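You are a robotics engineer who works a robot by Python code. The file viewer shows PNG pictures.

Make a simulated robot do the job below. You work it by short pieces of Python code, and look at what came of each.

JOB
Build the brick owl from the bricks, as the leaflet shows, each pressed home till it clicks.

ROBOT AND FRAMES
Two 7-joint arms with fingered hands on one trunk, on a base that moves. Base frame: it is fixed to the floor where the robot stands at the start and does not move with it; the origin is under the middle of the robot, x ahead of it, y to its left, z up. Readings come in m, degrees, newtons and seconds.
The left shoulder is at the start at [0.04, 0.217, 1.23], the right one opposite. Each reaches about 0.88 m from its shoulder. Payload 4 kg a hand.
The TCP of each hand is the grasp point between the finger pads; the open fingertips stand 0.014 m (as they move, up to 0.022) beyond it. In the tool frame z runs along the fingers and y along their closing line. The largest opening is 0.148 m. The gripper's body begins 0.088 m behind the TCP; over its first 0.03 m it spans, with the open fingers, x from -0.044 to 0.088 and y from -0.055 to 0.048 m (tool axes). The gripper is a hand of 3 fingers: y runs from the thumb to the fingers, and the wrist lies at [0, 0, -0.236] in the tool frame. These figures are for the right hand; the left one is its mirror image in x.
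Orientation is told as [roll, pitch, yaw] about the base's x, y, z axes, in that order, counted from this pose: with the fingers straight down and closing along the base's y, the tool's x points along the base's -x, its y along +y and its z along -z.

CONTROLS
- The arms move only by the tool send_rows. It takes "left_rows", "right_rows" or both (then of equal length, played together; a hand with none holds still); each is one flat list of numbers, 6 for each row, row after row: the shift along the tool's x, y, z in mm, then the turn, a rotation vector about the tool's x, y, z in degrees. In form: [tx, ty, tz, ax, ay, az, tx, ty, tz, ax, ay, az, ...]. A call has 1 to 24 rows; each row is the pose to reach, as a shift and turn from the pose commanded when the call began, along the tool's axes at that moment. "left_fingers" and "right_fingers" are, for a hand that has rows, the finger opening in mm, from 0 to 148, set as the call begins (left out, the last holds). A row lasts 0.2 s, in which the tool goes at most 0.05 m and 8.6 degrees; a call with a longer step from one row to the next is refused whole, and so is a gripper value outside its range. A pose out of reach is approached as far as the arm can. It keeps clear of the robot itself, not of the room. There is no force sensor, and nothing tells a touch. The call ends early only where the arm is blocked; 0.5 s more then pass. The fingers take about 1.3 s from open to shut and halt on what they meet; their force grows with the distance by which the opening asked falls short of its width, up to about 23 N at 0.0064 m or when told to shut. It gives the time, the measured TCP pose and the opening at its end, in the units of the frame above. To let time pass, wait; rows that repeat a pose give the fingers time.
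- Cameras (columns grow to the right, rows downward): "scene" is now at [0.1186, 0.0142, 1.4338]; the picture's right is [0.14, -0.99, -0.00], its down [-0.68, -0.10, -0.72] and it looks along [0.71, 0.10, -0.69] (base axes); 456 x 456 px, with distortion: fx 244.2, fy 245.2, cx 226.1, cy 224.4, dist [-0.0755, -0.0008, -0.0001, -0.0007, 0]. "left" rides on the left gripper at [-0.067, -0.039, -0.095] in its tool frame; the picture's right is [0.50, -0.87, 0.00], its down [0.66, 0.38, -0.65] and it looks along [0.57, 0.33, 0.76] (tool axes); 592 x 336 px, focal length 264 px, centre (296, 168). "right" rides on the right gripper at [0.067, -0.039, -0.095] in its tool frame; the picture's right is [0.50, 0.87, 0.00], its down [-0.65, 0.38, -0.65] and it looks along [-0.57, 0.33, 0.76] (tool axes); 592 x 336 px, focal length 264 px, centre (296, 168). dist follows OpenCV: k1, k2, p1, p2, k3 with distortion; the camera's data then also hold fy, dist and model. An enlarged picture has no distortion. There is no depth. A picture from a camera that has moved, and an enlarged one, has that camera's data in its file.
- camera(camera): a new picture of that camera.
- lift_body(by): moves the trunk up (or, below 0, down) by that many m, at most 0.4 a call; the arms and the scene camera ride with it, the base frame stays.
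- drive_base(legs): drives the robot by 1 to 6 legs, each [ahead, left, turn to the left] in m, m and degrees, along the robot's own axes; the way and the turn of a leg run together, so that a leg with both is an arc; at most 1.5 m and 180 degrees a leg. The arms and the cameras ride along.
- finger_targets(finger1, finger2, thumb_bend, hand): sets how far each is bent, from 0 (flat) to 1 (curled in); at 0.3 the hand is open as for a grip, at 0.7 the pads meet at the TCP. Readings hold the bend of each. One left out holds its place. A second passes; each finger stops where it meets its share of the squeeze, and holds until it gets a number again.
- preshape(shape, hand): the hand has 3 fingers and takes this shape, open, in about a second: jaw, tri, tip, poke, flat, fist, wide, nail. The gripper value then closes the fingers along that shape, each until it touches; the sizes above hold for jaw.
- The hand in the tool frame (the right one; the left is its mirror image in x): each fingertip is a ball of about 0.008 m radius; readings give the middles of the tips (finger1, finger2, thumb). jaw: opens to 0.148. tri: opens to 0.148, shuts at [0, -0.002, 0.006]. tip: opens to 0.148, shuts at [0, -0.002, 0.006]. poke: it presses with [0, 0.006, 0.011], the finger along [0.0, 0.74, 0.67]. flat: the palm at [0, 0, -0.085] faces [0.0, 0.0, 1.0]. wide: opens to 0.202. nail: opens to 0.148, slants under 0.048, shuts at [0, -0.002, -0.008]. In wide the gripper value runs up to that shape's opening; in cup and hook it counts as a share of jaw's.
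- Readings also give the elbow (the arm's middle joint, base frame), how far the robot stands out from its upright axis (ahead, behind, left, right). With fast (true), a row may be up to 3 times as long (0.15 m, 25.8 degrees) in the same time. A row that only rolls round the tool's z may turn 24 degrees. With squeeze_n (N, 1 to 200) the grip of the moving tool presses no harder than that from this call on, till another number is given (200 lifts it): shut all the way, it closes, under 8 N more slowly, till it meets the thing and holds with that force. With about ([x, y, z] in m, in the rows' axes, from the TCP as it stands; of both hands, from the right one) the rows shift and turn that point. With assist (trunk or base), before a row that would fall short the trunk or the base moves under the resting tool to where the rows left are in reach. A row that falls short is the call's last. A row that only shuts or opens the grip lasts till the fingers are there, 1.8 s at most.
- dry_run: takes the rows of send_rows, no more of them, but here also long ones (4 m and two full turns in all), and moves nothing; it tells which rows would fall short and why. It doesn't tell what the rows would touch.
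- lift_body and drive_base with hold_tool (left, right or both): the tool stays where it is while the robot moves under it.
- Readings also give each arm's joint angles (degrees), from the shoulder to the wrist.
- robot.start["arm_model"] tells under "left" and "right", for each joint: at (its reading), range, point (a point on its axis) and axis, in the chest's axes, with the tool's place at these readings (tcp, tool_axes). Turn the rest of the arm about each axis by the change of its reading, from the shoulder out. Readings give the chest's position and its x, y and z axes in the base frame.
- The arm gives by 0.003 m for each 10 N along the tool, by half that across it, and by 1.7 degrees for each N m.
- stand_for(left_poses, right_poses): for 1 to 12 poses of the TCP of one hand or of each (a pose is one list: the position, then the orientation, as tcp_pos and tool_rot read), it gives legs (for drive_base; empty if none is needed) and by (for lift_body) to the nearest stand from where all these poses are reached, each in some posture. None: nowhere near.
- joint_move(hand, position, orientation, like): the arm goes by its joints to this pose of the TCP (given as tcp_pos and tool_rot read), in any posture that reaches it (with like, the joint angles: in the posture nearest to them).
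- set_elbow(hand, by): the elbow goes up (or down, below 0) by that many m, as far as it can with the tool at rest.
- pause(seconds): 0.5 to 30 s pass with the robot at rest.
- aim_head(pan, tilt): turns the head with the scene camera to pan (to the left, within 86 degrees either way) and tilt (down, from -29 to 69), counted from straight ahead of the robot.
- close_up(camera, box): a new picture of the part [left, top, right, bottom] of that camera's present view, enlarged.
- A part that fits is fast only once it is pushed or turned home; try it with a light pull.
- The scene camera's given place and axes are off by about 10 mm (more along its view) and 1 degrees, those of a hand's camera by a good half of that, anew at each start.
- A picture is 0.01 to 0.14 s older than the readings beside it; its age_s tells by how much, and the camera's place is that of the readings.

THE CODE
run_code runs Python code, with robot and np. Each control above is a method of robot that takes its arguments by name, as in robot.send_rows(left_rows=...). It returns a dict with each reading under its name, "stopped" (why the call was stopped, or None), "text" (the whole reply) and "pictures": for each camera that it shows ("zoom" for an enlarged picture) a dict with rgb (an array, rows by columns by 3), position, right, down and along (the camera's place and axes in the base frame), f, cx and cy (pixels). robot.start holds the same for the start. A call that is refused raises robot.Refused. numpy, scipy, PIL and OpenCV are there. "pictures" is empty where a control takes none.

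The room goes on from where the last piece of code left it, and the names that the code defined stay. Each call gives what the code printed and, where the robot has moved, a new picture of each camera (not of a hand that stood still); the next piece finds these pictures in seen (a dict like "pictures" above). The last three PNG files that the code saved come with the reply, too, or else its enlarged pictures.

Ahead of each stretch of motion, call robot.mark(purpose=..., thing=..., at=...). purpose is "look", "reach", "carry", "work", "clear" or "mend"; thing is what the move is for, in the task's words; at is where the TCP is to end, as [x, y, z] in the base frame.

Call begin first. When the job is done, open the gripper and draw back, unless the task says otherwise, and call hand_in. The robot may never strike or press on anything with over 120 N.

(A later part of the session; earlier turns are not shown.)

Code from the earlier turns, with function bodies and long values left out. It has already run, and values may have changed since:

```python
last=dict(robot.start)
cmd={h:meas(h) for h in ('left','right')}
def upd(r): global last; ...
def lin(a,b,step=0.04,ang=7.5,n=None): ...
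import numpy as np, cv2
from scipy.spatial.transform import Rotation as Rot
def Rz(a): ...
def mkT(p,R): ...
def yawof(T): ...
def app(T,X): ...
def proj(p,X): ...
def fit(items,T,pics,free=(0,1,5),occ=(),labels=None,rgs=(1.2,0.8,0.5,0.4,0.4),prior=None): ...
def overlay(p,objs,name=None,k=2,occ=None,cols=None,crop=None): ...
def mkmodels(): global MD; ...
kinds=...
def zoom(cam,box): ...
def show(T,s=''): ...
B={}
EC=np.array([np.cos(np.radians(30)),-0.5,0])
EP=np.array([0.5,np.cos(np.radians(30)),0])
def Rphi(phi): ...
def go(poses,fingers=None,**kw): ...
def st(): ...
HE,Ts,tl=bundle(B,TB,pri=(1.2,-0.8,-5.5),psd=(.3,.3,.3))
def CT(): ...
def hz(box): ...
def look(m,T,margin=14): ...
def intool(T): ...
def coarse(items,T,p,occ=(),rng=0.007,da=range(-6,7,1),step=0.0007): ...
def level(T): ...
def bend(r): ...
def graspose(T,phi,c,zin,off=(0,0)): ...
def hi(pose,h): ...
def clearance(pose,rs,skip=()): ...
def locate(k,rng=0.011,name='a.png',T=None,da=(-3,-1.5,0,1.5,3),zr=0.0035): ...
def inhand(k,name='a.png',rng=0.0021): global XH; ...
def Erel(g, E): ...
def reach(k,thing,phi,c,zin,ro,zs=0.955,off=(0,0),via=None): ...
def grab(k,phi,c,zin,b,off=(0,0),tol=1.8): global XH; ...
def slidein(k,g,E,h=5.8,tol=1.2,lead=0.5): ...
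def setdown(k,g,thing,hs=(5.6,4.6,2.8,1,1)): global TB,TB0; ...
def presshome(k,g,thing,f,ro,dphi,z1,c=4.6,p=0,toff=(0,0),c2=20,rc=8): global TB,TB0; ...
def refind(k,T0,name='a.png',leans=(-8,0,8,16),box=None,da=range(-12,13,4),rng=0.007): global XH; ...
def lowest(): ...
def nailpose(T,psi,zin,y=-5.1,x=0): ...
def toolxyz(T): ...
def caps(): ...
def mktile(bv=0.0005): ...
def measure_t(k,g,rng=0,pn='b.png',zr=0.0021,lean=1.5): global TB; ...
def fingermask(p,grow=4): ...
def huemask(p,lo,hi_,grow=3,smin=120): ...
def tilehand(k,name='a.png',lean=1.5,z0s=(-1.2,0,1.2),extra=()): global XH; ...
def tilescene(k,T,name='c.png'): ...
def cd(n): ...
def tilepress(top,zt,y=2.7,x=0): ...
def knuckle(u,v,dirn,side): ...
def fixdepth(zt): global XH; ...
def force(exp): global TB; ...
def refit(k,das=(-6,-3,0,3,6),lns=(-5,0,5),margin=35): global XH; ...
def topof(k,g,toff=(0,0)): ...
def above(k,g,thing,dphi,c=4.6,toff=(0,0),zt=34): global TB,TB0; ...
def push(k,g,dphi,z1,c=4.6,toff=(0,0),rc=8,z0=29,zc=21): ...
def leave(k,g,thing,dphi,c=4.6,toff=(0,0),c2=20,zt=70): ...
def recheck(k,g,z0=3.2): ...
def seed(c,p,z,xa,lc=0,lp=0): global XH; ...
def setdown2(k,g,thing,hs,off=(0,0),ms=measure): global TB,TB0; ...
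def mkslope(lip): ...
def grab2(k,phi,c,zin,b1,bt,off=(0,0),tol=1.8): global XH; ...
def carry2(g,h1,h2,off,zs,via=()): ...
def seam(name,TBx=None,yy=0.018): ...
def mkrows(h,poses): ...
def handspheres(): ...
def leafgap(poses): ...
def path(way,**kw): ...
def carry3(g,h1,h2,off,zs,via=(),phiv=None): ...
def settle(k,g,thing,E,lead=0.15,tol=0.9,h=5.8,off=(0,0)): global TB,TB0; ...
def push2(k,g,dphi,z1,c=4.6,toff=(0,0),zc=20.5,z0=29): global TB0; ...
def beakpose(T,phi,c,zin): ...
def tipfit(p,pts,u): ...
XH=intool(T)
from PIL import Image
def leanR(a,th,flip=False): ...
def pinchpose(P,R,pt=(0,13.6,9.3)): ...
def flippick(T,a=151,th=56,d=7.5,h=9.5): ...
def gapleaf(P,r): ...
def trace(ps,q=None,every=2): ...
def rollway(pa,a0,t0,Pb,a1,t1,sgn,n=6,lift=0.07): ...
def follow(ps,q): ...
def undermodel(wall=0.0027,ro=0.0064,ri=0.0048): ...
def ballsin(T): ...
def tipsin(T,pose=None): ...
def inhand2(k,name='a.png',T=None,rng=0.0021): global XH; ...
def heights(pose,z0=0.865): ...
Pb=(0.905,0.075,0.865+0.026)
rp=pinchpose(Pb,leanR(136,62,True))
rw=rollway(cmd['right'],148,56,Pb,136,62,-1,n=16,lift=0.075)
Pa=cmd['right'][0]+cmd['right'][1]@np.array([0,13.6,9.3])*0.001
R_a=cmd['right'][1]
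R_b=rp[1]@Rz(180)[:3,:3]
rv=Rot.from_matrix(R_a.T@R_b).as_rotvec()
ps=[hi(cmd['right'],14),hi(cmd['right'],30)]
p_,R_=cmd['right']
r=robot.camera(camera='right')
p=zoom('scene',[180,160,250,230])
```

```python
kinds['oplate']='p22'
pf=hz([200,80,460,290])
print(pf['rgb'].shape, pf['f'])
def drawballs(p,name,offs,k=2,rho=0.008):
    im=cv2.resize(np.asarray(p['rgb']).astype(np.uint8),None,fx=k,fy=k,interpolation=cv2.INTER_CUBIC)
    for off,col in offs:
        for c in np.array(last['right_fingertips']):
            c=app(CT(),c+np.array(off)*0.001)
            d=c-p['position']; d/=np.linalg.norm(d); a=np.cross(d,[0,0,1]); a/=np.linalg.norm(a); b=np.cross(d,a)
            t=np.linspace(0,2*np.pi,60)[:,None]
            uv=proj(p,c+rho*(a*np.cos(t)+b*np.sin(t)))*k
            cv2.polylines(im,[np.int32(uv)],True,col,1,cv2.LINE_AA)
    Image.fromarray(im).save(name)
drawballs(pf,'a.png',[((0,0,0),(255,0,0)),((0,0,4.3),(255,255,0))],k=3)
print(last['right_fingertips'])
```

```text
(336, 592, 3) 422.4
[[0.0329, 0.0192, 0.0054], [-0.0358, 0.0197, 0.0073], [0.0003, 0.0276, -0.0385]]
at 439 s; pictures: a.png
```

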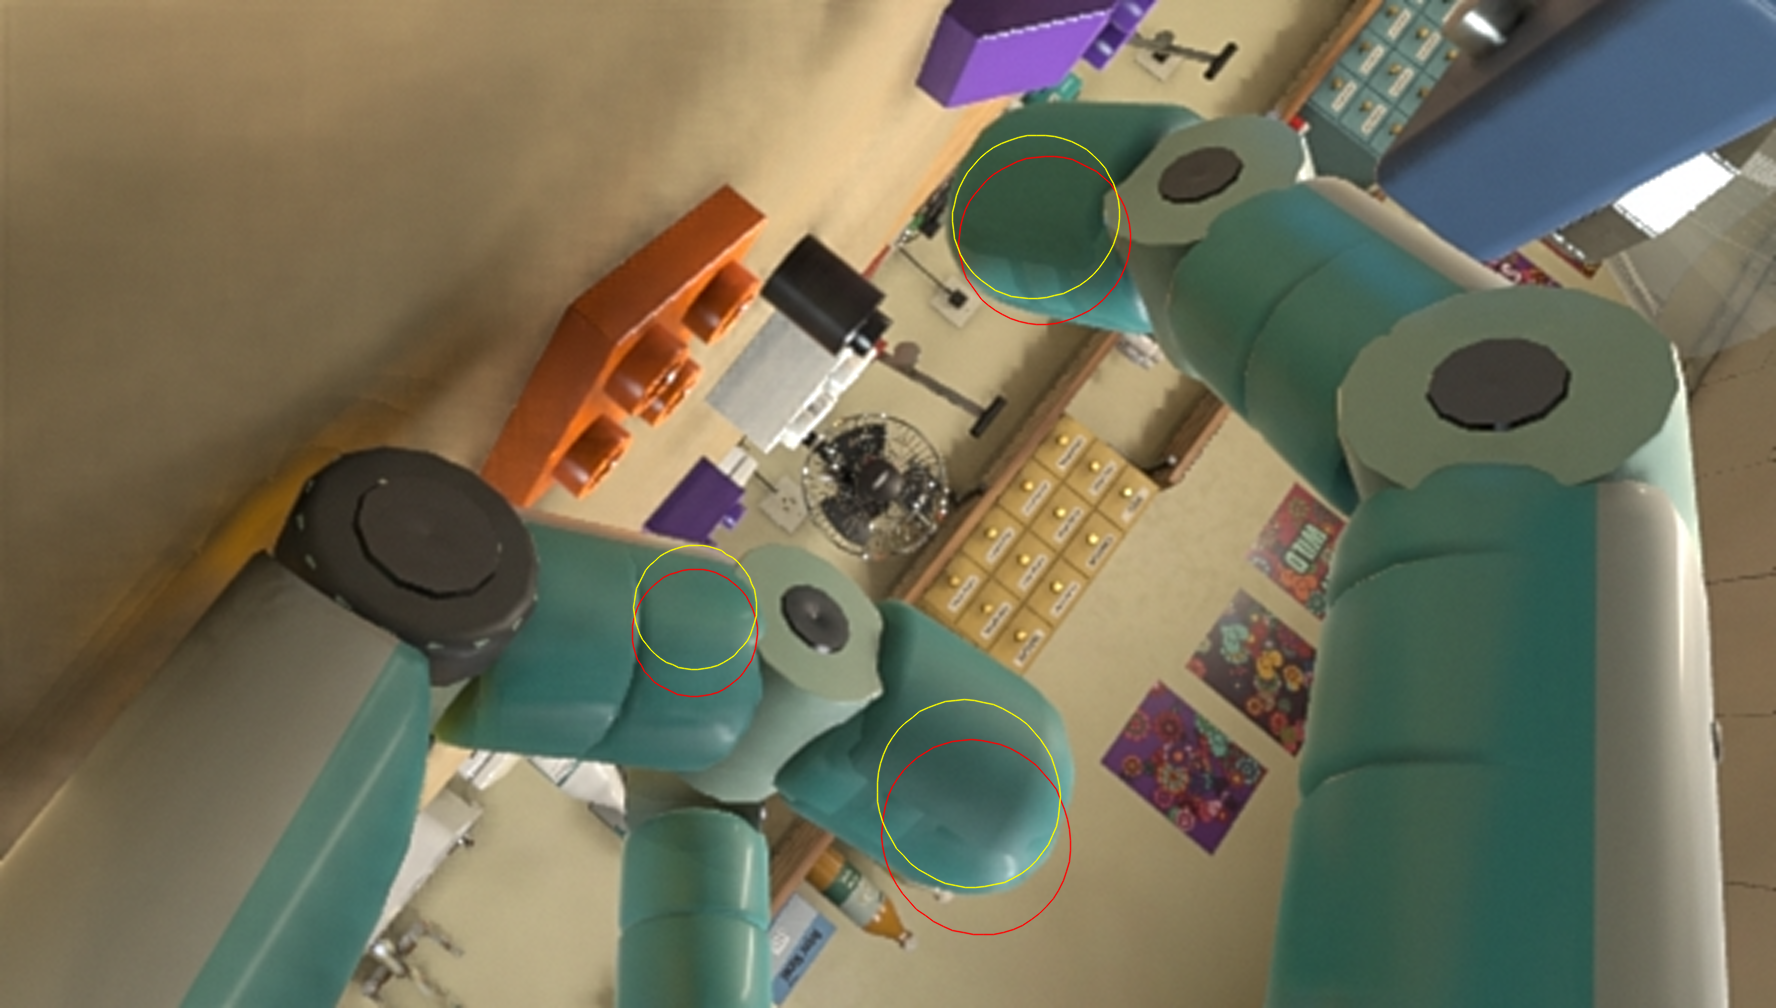

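```python
T0_=mkT(np.array([0.896,0.076,0.865]),Rz(47)[:3,:3])
m=MD['p22']
ps_=zoom('scene',[195,175,235,215])
p=look(m,T0_,25)
best=None
for dz in (-0.001,0,0.001,0.002):
    T1=T0_.copy(); T1[2,3]+=dz
    T1=coarse([(m,np.eye(4))],T1,p,rng=0.012,da=range(-12,13,3))
    T1,info=fit(m,T1,[p],free=(0,1,2,5),rgs=(0.9,0.7,0.5,0.4))
    if best is None or info['inl']>best[1]['inl']: best=(T1,info)
T1,info=best; show(T1,'oplate'); print(info); overlay(p,[(m,T1)],'a.png',k=2)
B['oplate']=level(T1); B['oplate'][2,3]=0.8645
phi=yawof(B['oplate']); print(phi)
gp=graspose(B['oplate'],phi,6.3,18.5)
print(clearance(gp,[(31,6),(8,0),(31,6)],skip=['oplate']))
c0=cmd['right']
mid=pinchpose((0.90,0.075,0.945),leanR(136,42,True))
ps,ok=path([hi(c0,22),mid,hi(gp,40)]); print(ok)
print([min(v for kk,v in heights(p).items() if kk not in('plate','angle')).round() for p in ps])
q=trace(ps)
```

```text
oplate [898.03  71.76 865.72] [ 0.    0.   56.48]
{'n': 335, 'N': 355, 'med': 0.07, 'inl': 0.72, 'sd': array([0.11, 0.41, 0.07, 0.33])}
56.477796824003406
[(21.7, 'slopeA'), (55.8, 'b34'), (54.3, 'b34')]
rows 11 leaflet gap 31
True
[np.float64(16.0), np.float64(38.0), np.float64(56.0), np.float64(74.0), np.float64(80.0), np.float64(82.0), np.float64(84.0), np.float64(85.0), np.float64(82.0), np.float64(79.0), np.float64(76.0)]
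0 [0.894 0.085 0.897] W [0.744 0.23  1.008] gap 54 36 [  95.   36. -147.   94. -152.  116.  -55.] 0.0002
2 [0.891 0.086 0.927] W [0.761 0.212 1.079] gap 73 38 [  99.   49. -134.  101. -157.  119.  -66.] 0.0
4 [0.889 0.084 0.94 ] W [0.789 0.185 1.129] gap 82 46 [  99.   58. -123.  103. -152.  116.  -72.] 0.0
6 [0.891 0.078 0.935] W [0.825 0.152 1.149] gap 88 63 [ 101.   64. -121.  100. -139.  105.  -71.] 0.0
8 [0.893 0.072 0.929] W [0.861 0.112 1.159] gap 109 85 [ 103.   69. -121.   96. -125.   94.  -71.] 0.0
10 [0.895 0.067 0.923] W [0.895 0.067 1.159] gap 145 112 [ 106.   74. -125.   91. -110.   84.  -73.] 0.0
at 439 s; pictures: scene, a.png
```

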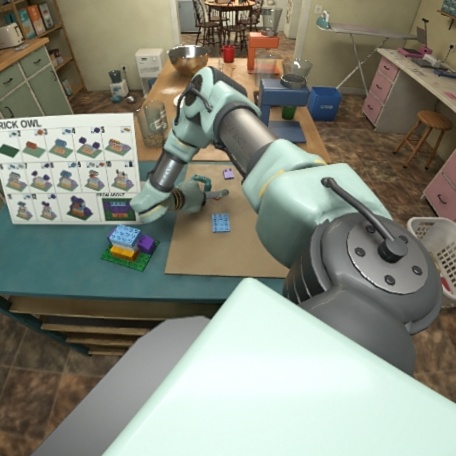

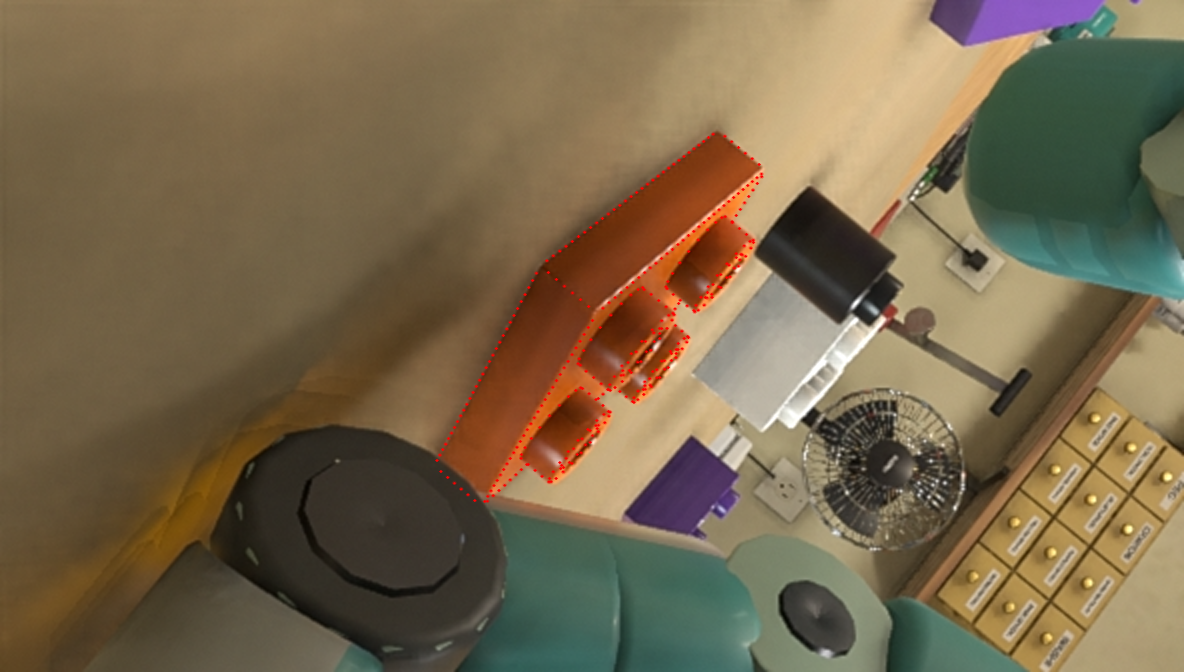

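```python
robot.mark(purpose='reach',thing='orange 2x2 plate (beak)',at=[float(v) for v in gp[0]])
go(ps[:3]); go(ps[3:]+[ps[-1]],fingers=47); st()
upd(robot.finger_targets(finger1=bend(31.5),finger2=0.77,thumb_bend=bend(30),hand='right')); st()
print(last['right_fingertips'])
T,info=locate('oplate',rng=0.005)
```

```text
tcp [894.   65.8 924.3] err [-0.6 -0.7  1.3] roterr [-0.22 -0.45  0.22] rot [0.4, 0.3, -153.3] w 0.0472 bend [0.57, 0.57, 0.57]
 tips r [30.6 32.3 30.8] z [6.  6.5 5.4] q [103.2, 74.9, -119.7, 92.1, -112.8, 86.6, -73.9] t 442.9
tcp [893.8  66.  924.4] err [-0.8 -0.5  1.4] roterr [-0.22 -0.45  0.22] rot [0.4, 0.3, -153.3] w 0.0387 bend [0.57, 0.75, 0.58]
 tips r [30.6  0.2 29.9] z [ 6.  -2.3  5.6] q [103.2, 74.9, -119.7, 92.2, -112.8, 86.6, -73.9] t 443.9
[[0.0261, 0.016, 0.006], [-0.0001, -0.0002, -0.0023], [0.0003, -0.0299, 0.0056]]
oplate [895.68  75.24 863.53] [ 0.    0.   56.52]
   {'n': 368, 'N': 375, 'med': 0.085, 'inl': 0.78, 'sd': array([0.08, 0.1 , 0.27, 0.14]), 'score': 0.268}
at 444 s; pictures: scene, right, a.png
```

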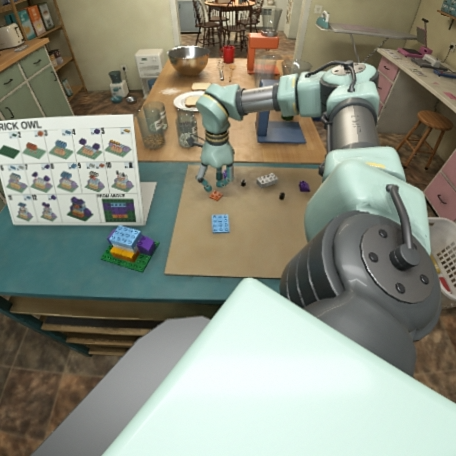

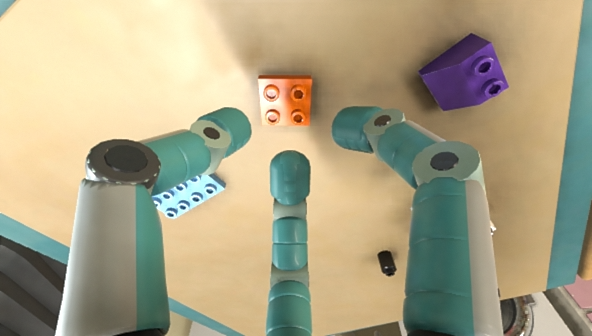

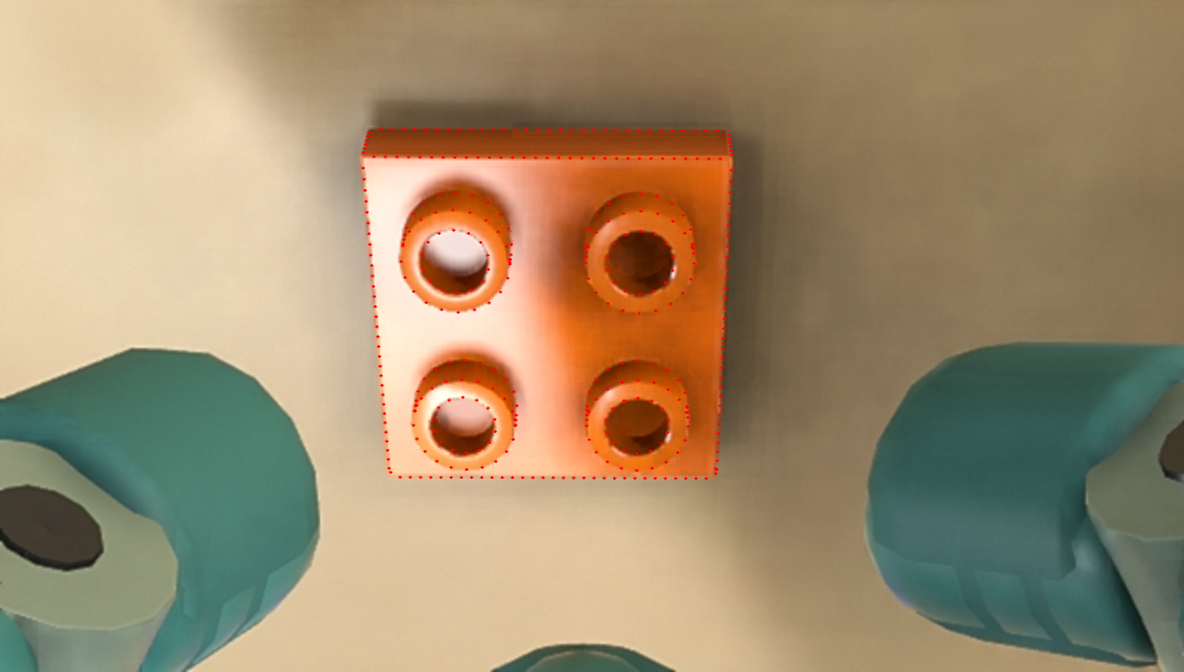

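```python
phi=yawof(B['oplate'])
gp=graspose(B['oplate'],phi,7.5,22.5)
ps=lin(cmd['right'],gp,n=3)
go(ps+[ps[-1]]); st(); print(last['right_fingertips'])
T,info=locate('oplate',rng=0); XH=intool(T)
def tipsin(T,pose=None):
    Ti=np.linalg.inv(T)@(CT() if pose is None else mkT(*pose))
    return app(Ti,np.array(last['right_fingertips'])+[0,0,0.0043])*1000
print(tipsin(T).round(1))
p=look(MD['p22'],T,30); drawballs(p,'b.png',[((0,0,4.3),(255,255,0))],k=2)
```

```text
tcp [890.5  68.7 886.7] err [-1.  -0.3  0.7] roterr [ 0.09 -0.18  0.08] rot [0.0, 0.2, -153.4] w 0.0387 bend [0.57, 0.77, 0.58]
 tips r [30.6  3.6 29.9] z [ 6.  -4.   5.6] q [97.0, 73.6, -119.2, 91.0, -111.1, 79.3, -70.7] t 445.2
[[0.0261, 0.016, 0.006], [0.0031, -0.0018, -0.004], [0.0003, -0.0299, 0.0056]]
oplate [893.58  73.14 860.03] [ 0.    0.   56.52]
   {'n': 0, 'score': 0.0}
  in hand: c 4.59 p -0.59 z 26.00 | lean c 0.00 p 0.00 | x-axis 0.00
[[ 10.  -27.5  15.7]
 [ -1.   -0.6  25.7]
 [ 10.6  25.2  16.1]]
at 445 s; pictures: scene, right, a.png, b.png
```

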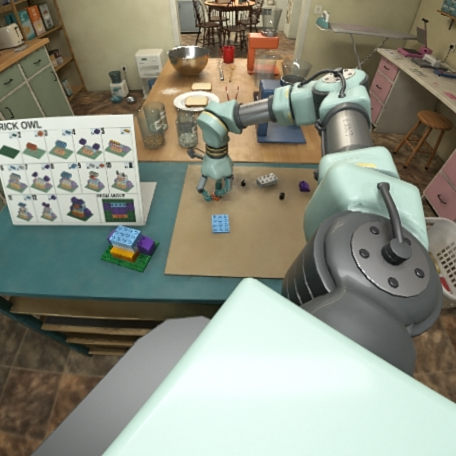

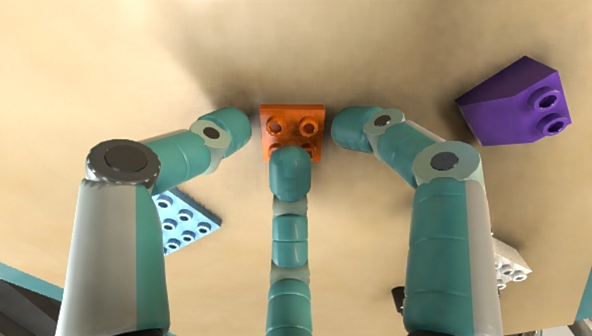

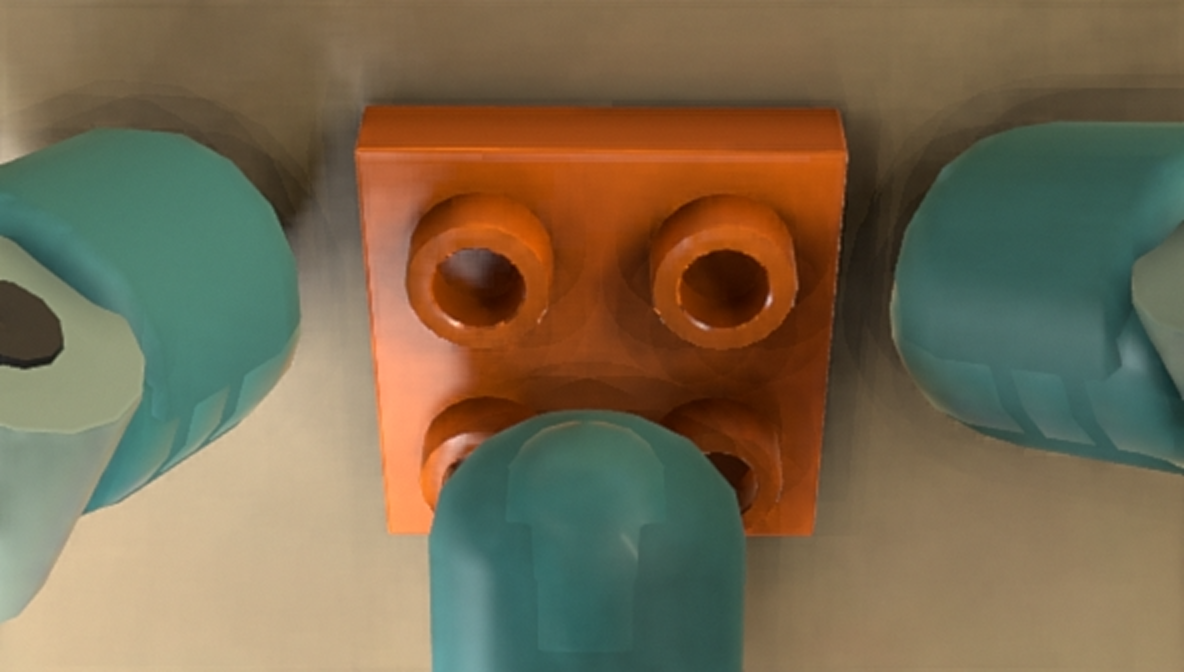

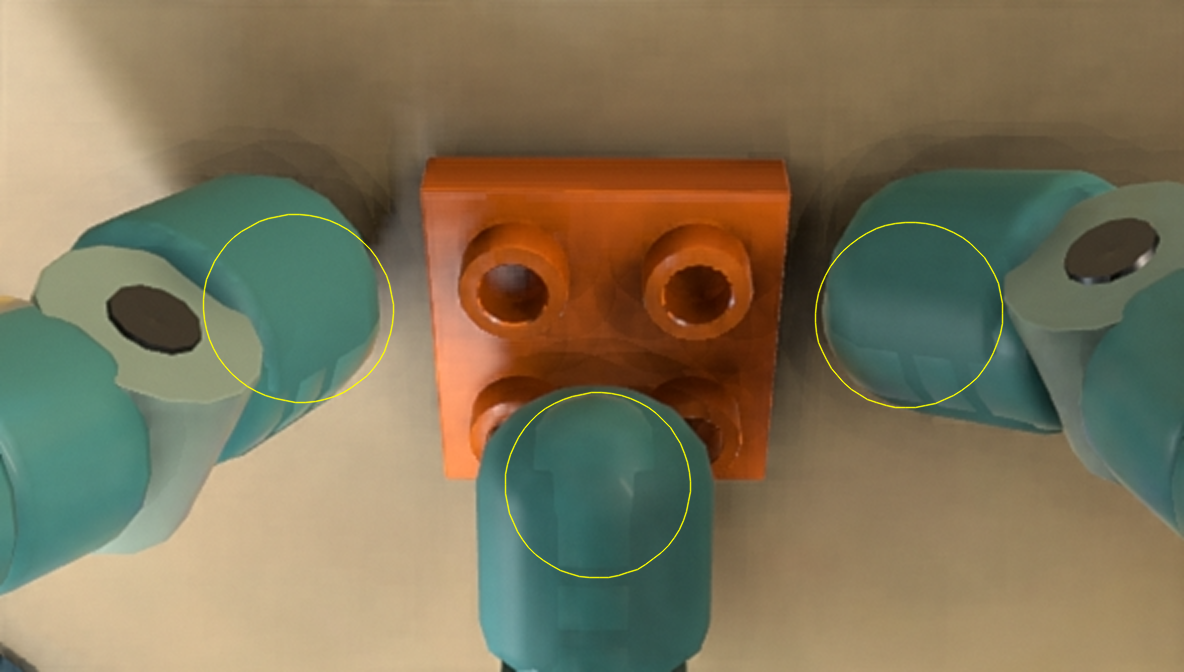

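```python
caps_old=caps
UF=np.array([[0.866,0.5,0],[-0.866,0.5,0],[0,-1,0]])
def caps():
    T=CT(); o=[]
    for u,t in zip(UF,np.array(last['right_fingertips'])):
        r=t@u*1000
        s=np.radians(np.interp(r,[-27.5,-3,8,114],[125,70,48,0]))
        a=t+u*0.002+[0,0,0.003]
        b=a+0.024*(u*np.sin(s)+[0,0,-np.cos(s)])
        c=np.r_[b[:2],0]+u*(0.012 if r>5 else 0.02)+[0,0,b[2]-(0.03 if r>5 else 0.024)]
        o+=[(app(T,a),app(T,b),0.0118),(app(T,b),app(T,c),0.013),(app(T,c),app(T,u*0.04+[0,0,-0.09]),0.014)]
    return o
B['oplate']=mkT(np.array([0.89568,0.07524,0.86353]),Rz(56.52)[:3,:3])
T,info=locate('oplate',rng=0,zr=0.0014); XH=intool(T); print(tipsin(T).round(1))
```

```text
oplate [896.39  75.28 864.6 ] [ 0.    0.   56.35]
   {'n': 284, 'N': 284, 'med': 0.065, 'inl': 0.87, 'sd': array([0.08, 0.11, 0.22, 0.15]), 'score': 0.212}
  in hand: c 7.92 p 0.57 z 21.43 | lean c 0.00 p 0.00 | x-axis 0.17
[[  6.8 -26.3  11.1]
 [ -4.3   0.6  21.1]
 [  7.2  26.3  11.5]]
at 445 s; pictures: a.png
```

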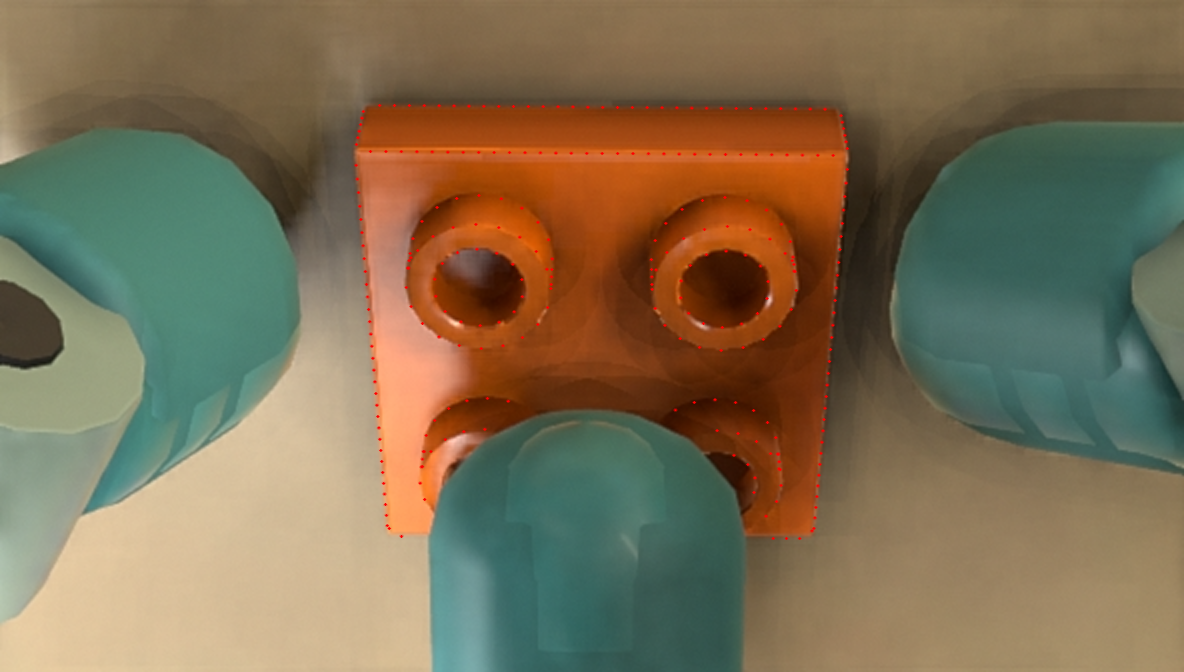

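```python
gp=graspose(B['oplate'],yawof(B['oplate']),9.0,17.4)
gp=(gp[0]-gp[1]@EP*0.0003,gp[1])
go(lin(cmd['right'],gp,n=2)+[gp]); st()
T,info=locate('oplate',rng=0,zr=0.0014,name=None); XH=intool(T); print(tipsin(T).round(1))
upd(robot.finger_targets(finger1=bend(19.5),thumb_bend=bend(24.5),hand='right')); st(); print(last['right_fingertips'])
T,info=inhand('oplate'); print(tipsin(T).round(1), T[:3,3])
```

```text
tcp [890.3  68.2 883.5] err [-0.9  0.2  1.5] roterr [-0.   -0.22  0.35] rot [0.1, 0.2, -153.3] w 0.0387 bend [0.57, 0.77, 0.58]
 tips r [30.6  3.6 29.9] z [ 6.  -4.   5.6] q [96.5, 73.7, -119.2, 91.0, -111.0, 78.8, -70.6] t 445.9
oplate [896.39  75.38 863.9 ] [ 0.    0.   56.17]
   {'n': 275, 'N': 280, 'med': 0.053, 'inl': 0.86, 'sd': array([0.08, 0.11, 0.22, 0.16]), 'score': 0.209}
  in hand: c 9.08 p 0.24 z 18.10 | lean c 0.00 p 0.00 | x-axis 0.18
[[  5.6 -26.6   7.8]
 [ -5.5   0.2  17.8]
 [  6.   26.    8.2]]
tcp [889.   70.3 887.3] err [-2.2  2.3  5.3] roterr [ 0.45 -0.22  0.46] rot [-0.3, 0.4, -153.2] w 0.0225 bend [0.64, 0.77, 0.62]
 tips r [18.3  3.6 23.5] z [ 7.4 -4.   6.9] q [96.8, 73.7, -119.0, 91.1, -111.0, 78.9, -70.6] t 447.4
[[0.0156, 0.0095, 0.0074], [0.0031, -0.0018, -0.004], [-0.0002, -0.0235, 0.0069]]
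oplate {'n': 161, 'N': 164, 'med': 0.064, 'inl': 0.77, 'sd': array([0.24, 0.23, 0.38, 0.87, 0.74, 0.61])}
  in hand: c 5.74 p -4.73 z 21.76 | lean c -0.11 p 0.80 | x-axis 9.91
[[  6.5 -19.8  10.3]
 [ -1.3  -4.7  21.5]
 [  3.   16.6  10.3]] [0.8904 0.0754 0.8602]
at 447 s; pictures: scene, right, a.png
```

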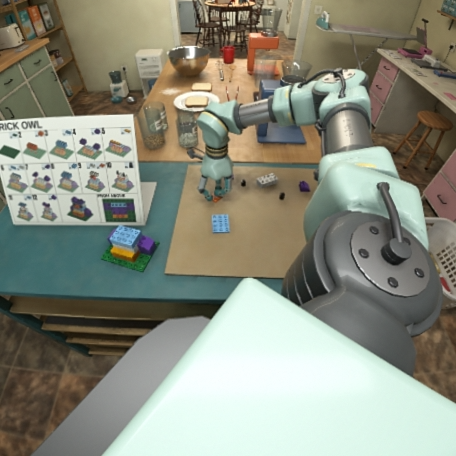

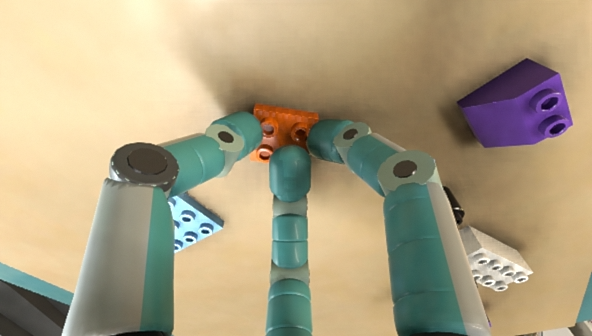

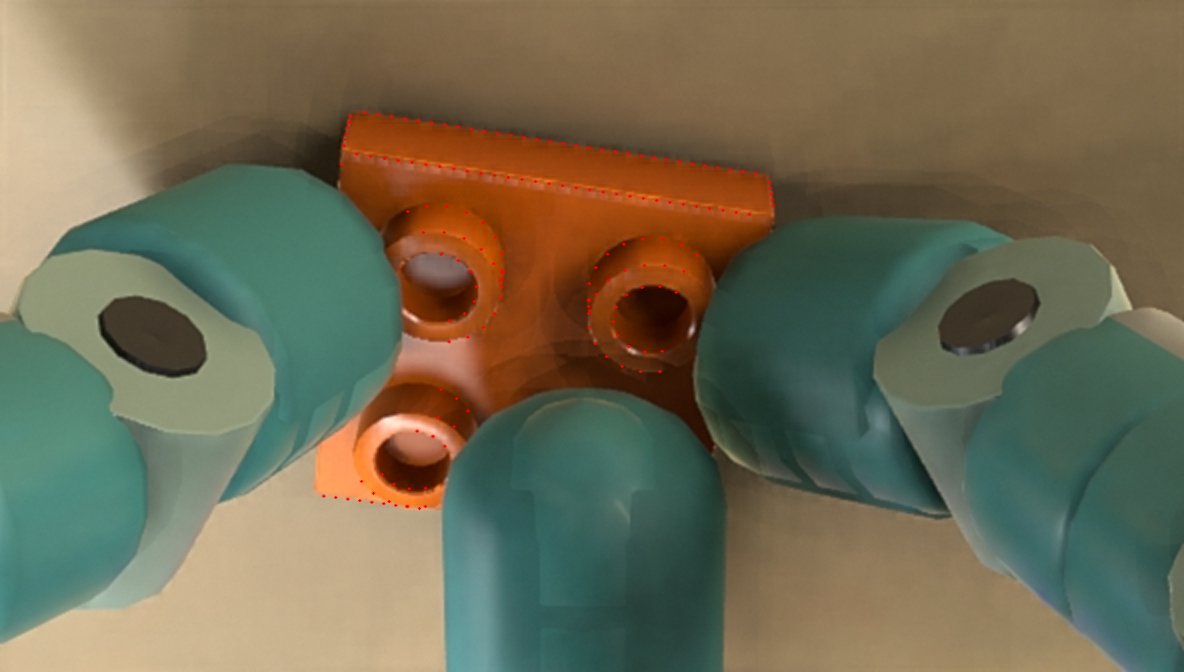

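```python
robot.mark(purpose='mend',thing='orange 2x2 plate (regrip)',at=[float(v) for v in cmd['right'][0]])
c0=cmd['right']; go([hi(c0,4.5)]*2)
upd(robot.finger_targets(finger1=bend(33.5),thumb_bend=bend(25.5),hand='right')); st(); print(last['right_fingertips'])
T0_=level(T); T0_[2,3]=0.8645
T,info=locate('oplate',rng=0.004,T=T0_,zr=0.0014); XH=intool(T); print(tipsin(T).round(1))
```

```text
tcp [889.8  67.4 887.2] err [-1.4 -0.6  0.7] roterr [ 0.09 -0.18  0.35] rot [0.0, 0.2, -153.3] w 0.0378 bend [0.56, 0.77, 0.6]
 tips r [34.7  3.6 26.7] z [ 5.8 -4.   5.1] q [97.1, 73.8, -119.1, 91.2, -111.2, 79.7, -70.9] t 449.6
[[0.03, 0.0174, 0.0058], [0.0031, -0.0018, -0.004], [-0.0001, -0.0267, 0.0051]]
oplate [890.77  75.04 864.45] [ 0.    0.   42.19]
   {'n': 239, 'N': 242, 'med': 0.086, 'inl': 0.69, 'sd': array([0.1 , 0.14, 0.27, 0.23]), 'score': 0.237}
  in hand: c 5.68 p -4.24 z 22.04 | lean c 0.00 p 0.00 | x-axis 14.15
[[ 19.6 -30.4  11.9]
 [ -1.   -4.6  21.7]
 [  2.7  20.2  12.6]]
at 450 s; pictures: scene, right, a.png
```

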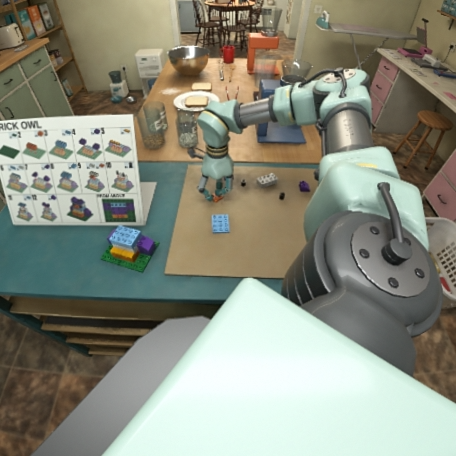

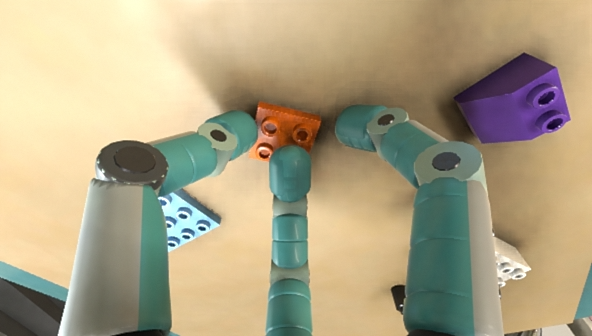

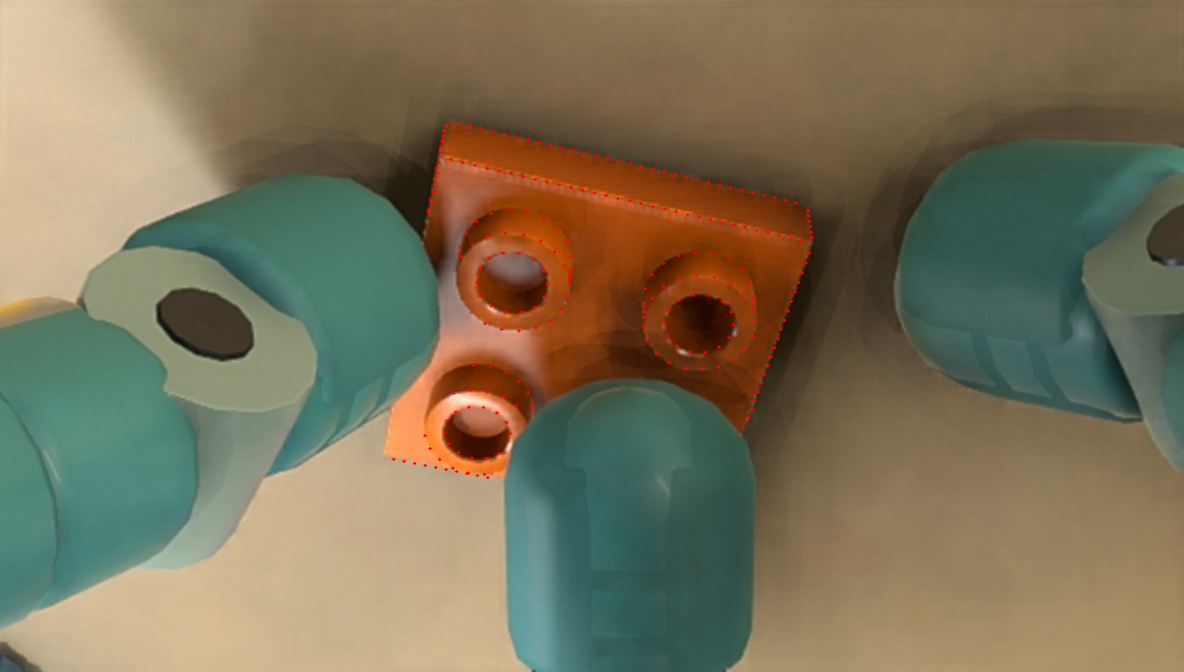

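```python
def gpose(T,phi,c,zin,p=0):
    R=Rphi(phi); return (T[:3,3]-R@(EC*c+EP*p+np.array([0,0,zin]))*0.001,R)
Tp=B['oplate'].copy(); phi=yawof(Tp)+1.5
g1=gpose(Tp,phi,9.0,22.5,1.2); g2=gpose(Tp,phi,9.0,20.0,1.2)
go(lin(cmd['right'],g1,n=3)+[g2,g2])
upd(robot.finger_targets(finger1=bend(29),hand='right')); st()
T,info=locate('oplate',rng=0,zr=0.0014); XH=intool(T); print(tipsin(T).round(1))
```

```text
tcp [882.5  69.7 886.3] err [-0.9  0.   1.8] roterr [-0.07 -0.12  0.51] rot [0.1, 0.1, -165.8] w 0.0343 bend [0.58, 0.77, 0.6]
 tips r [30.1  3.6 27.2] z [ 5.8 -4.   6.4] q [95.9, 74.0, -117.7, 92.7, -112.3, 80.1, -56.8] t 452.1
oplate [890.35  74.75 863.98] [ 0.    0.   42.23]
   {'n': 267, 'N': 272, 'med': 0.053, 'inl': 0.85, 'sd': array([0.1 , 0.1 , 0.24, 0.15]), 'score': 0.208}
  in hand: c 8.49 p 1.12 z 20.47 | lean c 0.00 p 0.00 | x-axis 1.47
[[  6.6 -25.2  10.4]
 [ -4.9   1.   20.2]
 [  4.3  24.9   9.8]]
at 452 s; pictures: scene, right, a.png
```

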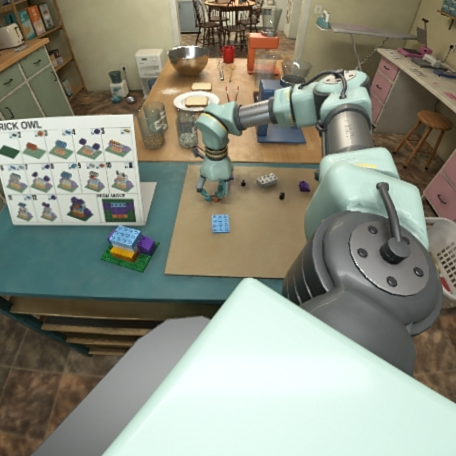

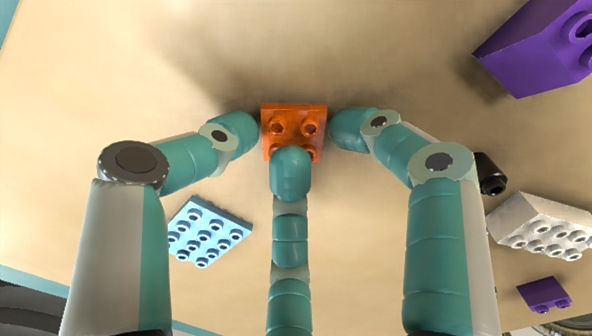

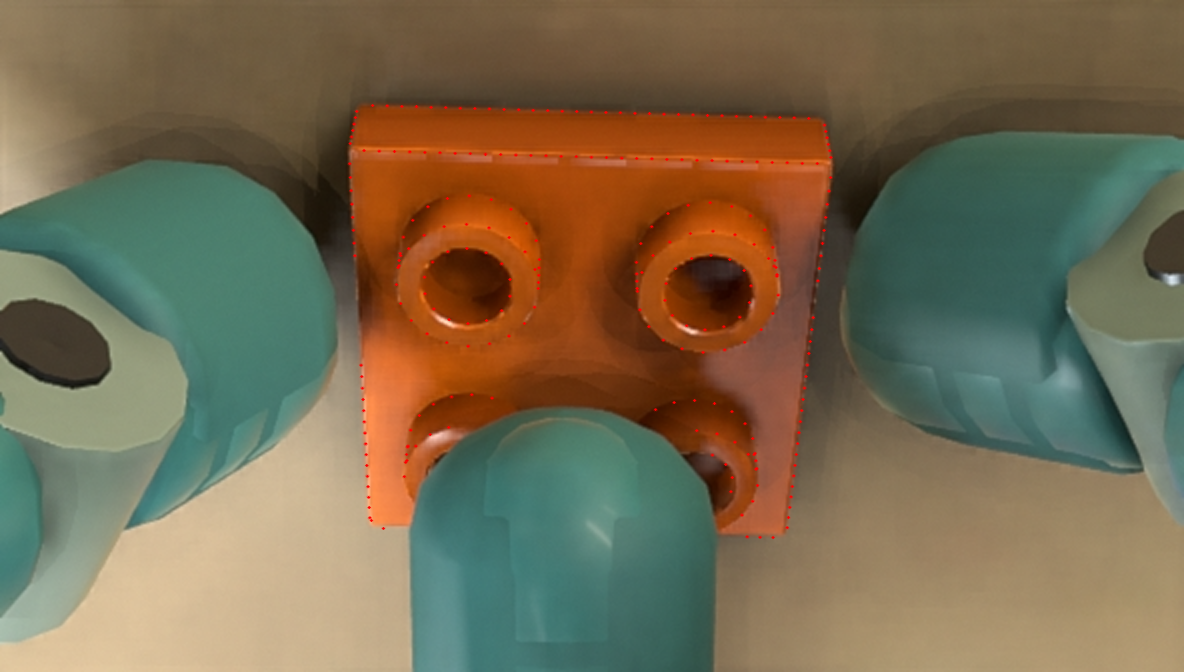

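```python
Tp=B['oplate'].copy(); Tp[2,3]=0.8643; phi=yawof(Tp)-1.5
g1=gpose(Tp,phi,9.0,18.5,0.8); g2=gpose(Tp,phi,9.0,13.5,0.8)
go([g1]+lin(g1,g2,n=2)+[g2]); st()
T0_=Tp.copy(); T0_[2,3]-=0.0035
T,info=locate('oplate',rng=0,T=T0_,zr=0.0021,name='b.png'); XH=intool(T); print(tipsin(T).round(1))
upd(robot.finger_targets(finger1=bend(23.5),hand='right')); st(); print(last['right_fingertips'])
T,info=inhand('oplate'); print(tipsin(T).round(1), T[:3,3])
```

```text
tcp [882.7  70.3 883.6] err [-0.3  0.8  5.8] roterr [ 0.08 -0.39  0.17] rot [0.0, 0.4, -169.1] w 0.0339 bend [0.58, 0.77, 0.6]
 tips r [30.1  3.6 25. ] z [ 5.8 -4.   5.7] q [95.0, 74.0, -117.3, 92.7, -112.6, 79.4, -53.0] t 453.5
oplate [890.04  73.52 859.63] [ 0.    0.   42.43]
   {'n': 241, 'N': 244, 'med': 0.053, 'inl': 0.86, 'sd': array([0.11, 0.1 , 0.26, 0.16]), 'score': 0.212}
  in hand: c 7.97 p 1.53 z 18.17 | lean c 0.00 p 0.00 | x-axis -1.70
[[  5.7 -25.1   8.1]
 [ -4.3   1.7  17.9]
 [  5.6  22.8   8.2]]
tcp [882.1  73.2 883.2] err [-0.9  3.7  5.4] roterr [ 0.66 -0.28  0.27] rot [-0.6, 0.4, -169.0] w 0.0287 bend [0.59, 0.77, 0.62]
 tips r [29.1  3.6 22.4] z [ 5.2 -4.   6.6] q [94.8, 74.1, -117.0, 92.6, -112.1, 78.8, -53.2] t 455.0
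[[0.0258, 0.0134, 0.0052], [0.0031, -0.0018, -0.004], [0.0, -0.0224, 0.0066]]
oplate {'n': 212, 'N': 217, 'med': 0.066, 'inl': 0.79, 'sd': array([0.14, 0.14, 0.29, 0.44, 0.52, 0.21])}
  in hand: c 7.51 p 1.86 z 18.07 | lean c 0.59 p -0.14 | x-axis -4.08
[[  6.4 -23.2   8.6]
 [ -4.    2.1  17.7]
 [  5.1  20.9   7.3]] [0.8899 0.073  0.8597]
at 455 s; pictures: scene, right, b.png, a.png
```

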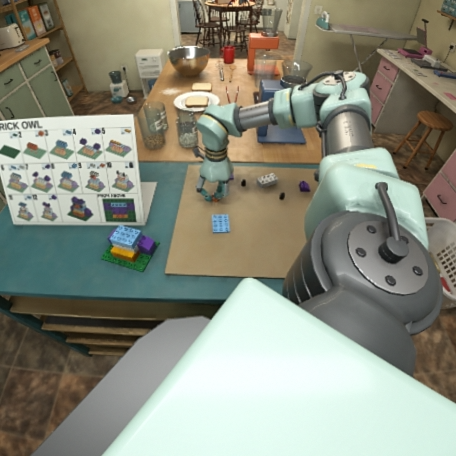

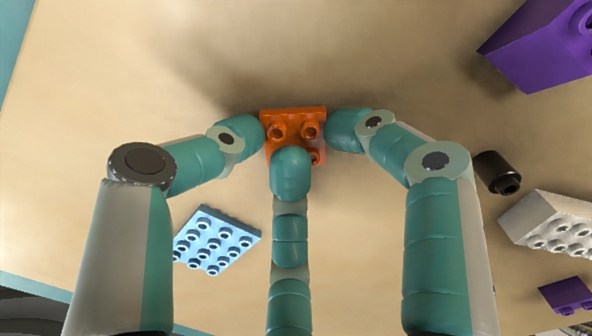

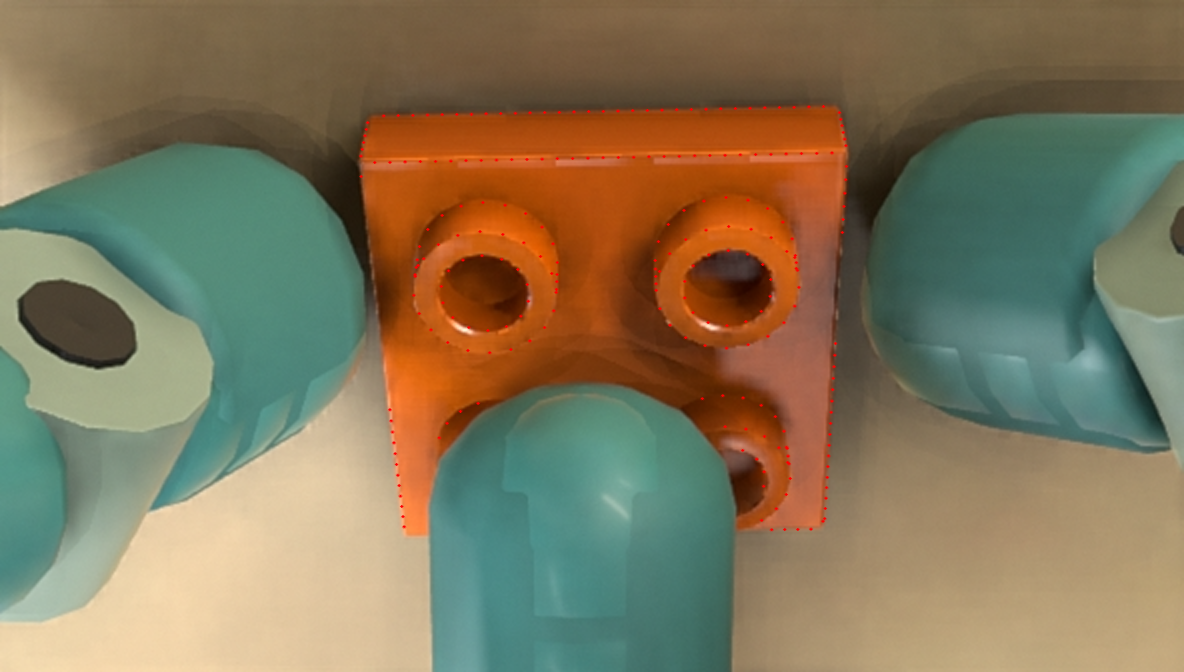

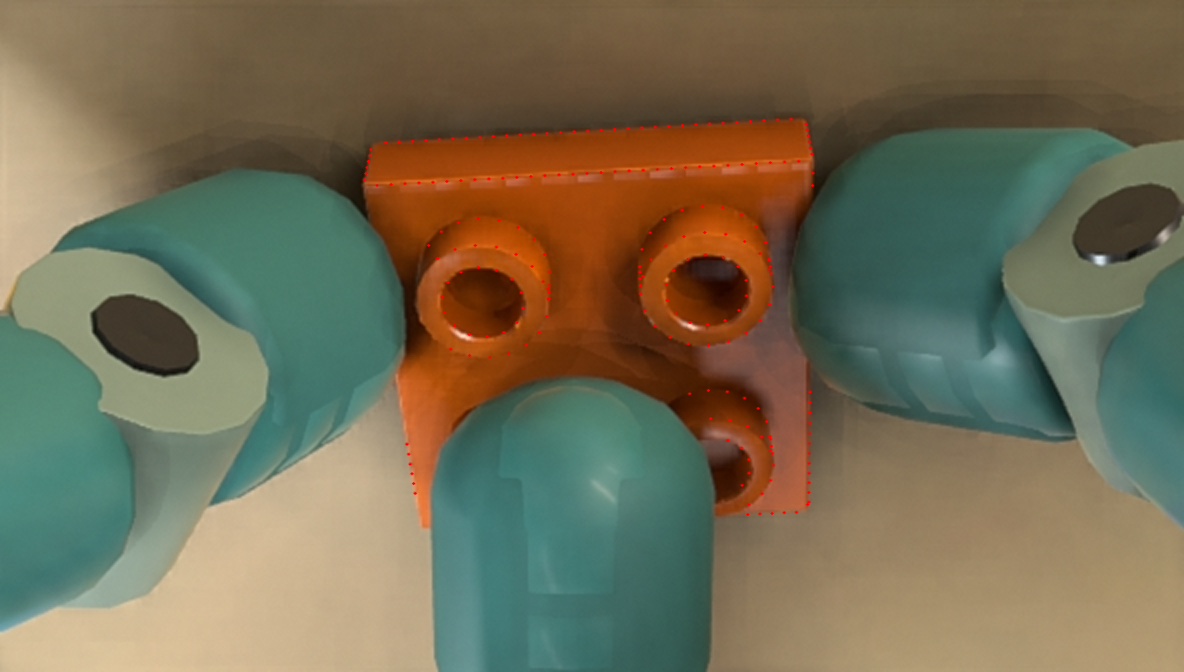

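```python
upd(robot.finger_targets(finger1=bend(19.5),hand='right')); st(); print(last['right_fingertips'])
T,info=inhand('oplate'); print(tipsin(T).round(1), T[:3,3])
```

```text
tcp [882.1  70.5 884.7] err [-0.9  1.   6.9] roterr [ 0.33 -0.65  0.17] rot [-0.2, 0.7, -169.1] w 0.0255 bend [0.59, 0.77, 0.61]
 tips r [27.8  3.3 22.2] z [ 5.8 -3.   4.9] q [95.0, 74.1, -117.1, 92.8, -112.5, 79.2, -53.0] t 456.5
[[0.0263, 0.0089, 0.0058], [0.0027, -0.0019, -0.003], [0.0005, -0.0222, 0.0049]]
oplate {'n': 217, 'N': 219, 'med': 0.073, 'inl': 0.79, 'sd': array([0.14, 0.14, 0.31, 0.48, 0.43, 0.18])}
  in hand: c 8.74 p -1.70 z 19.49 | lean c 0.83 p -0.21 | x-axis -8.35
[[  6.1 -23.7   9.4]
 [ -5.9  -0.6  18.1]
 [  5.1  16.7  10.4]] [0.8885 0.0765 0.8583]
at 457 s; pictures: scene, right, a.png
```

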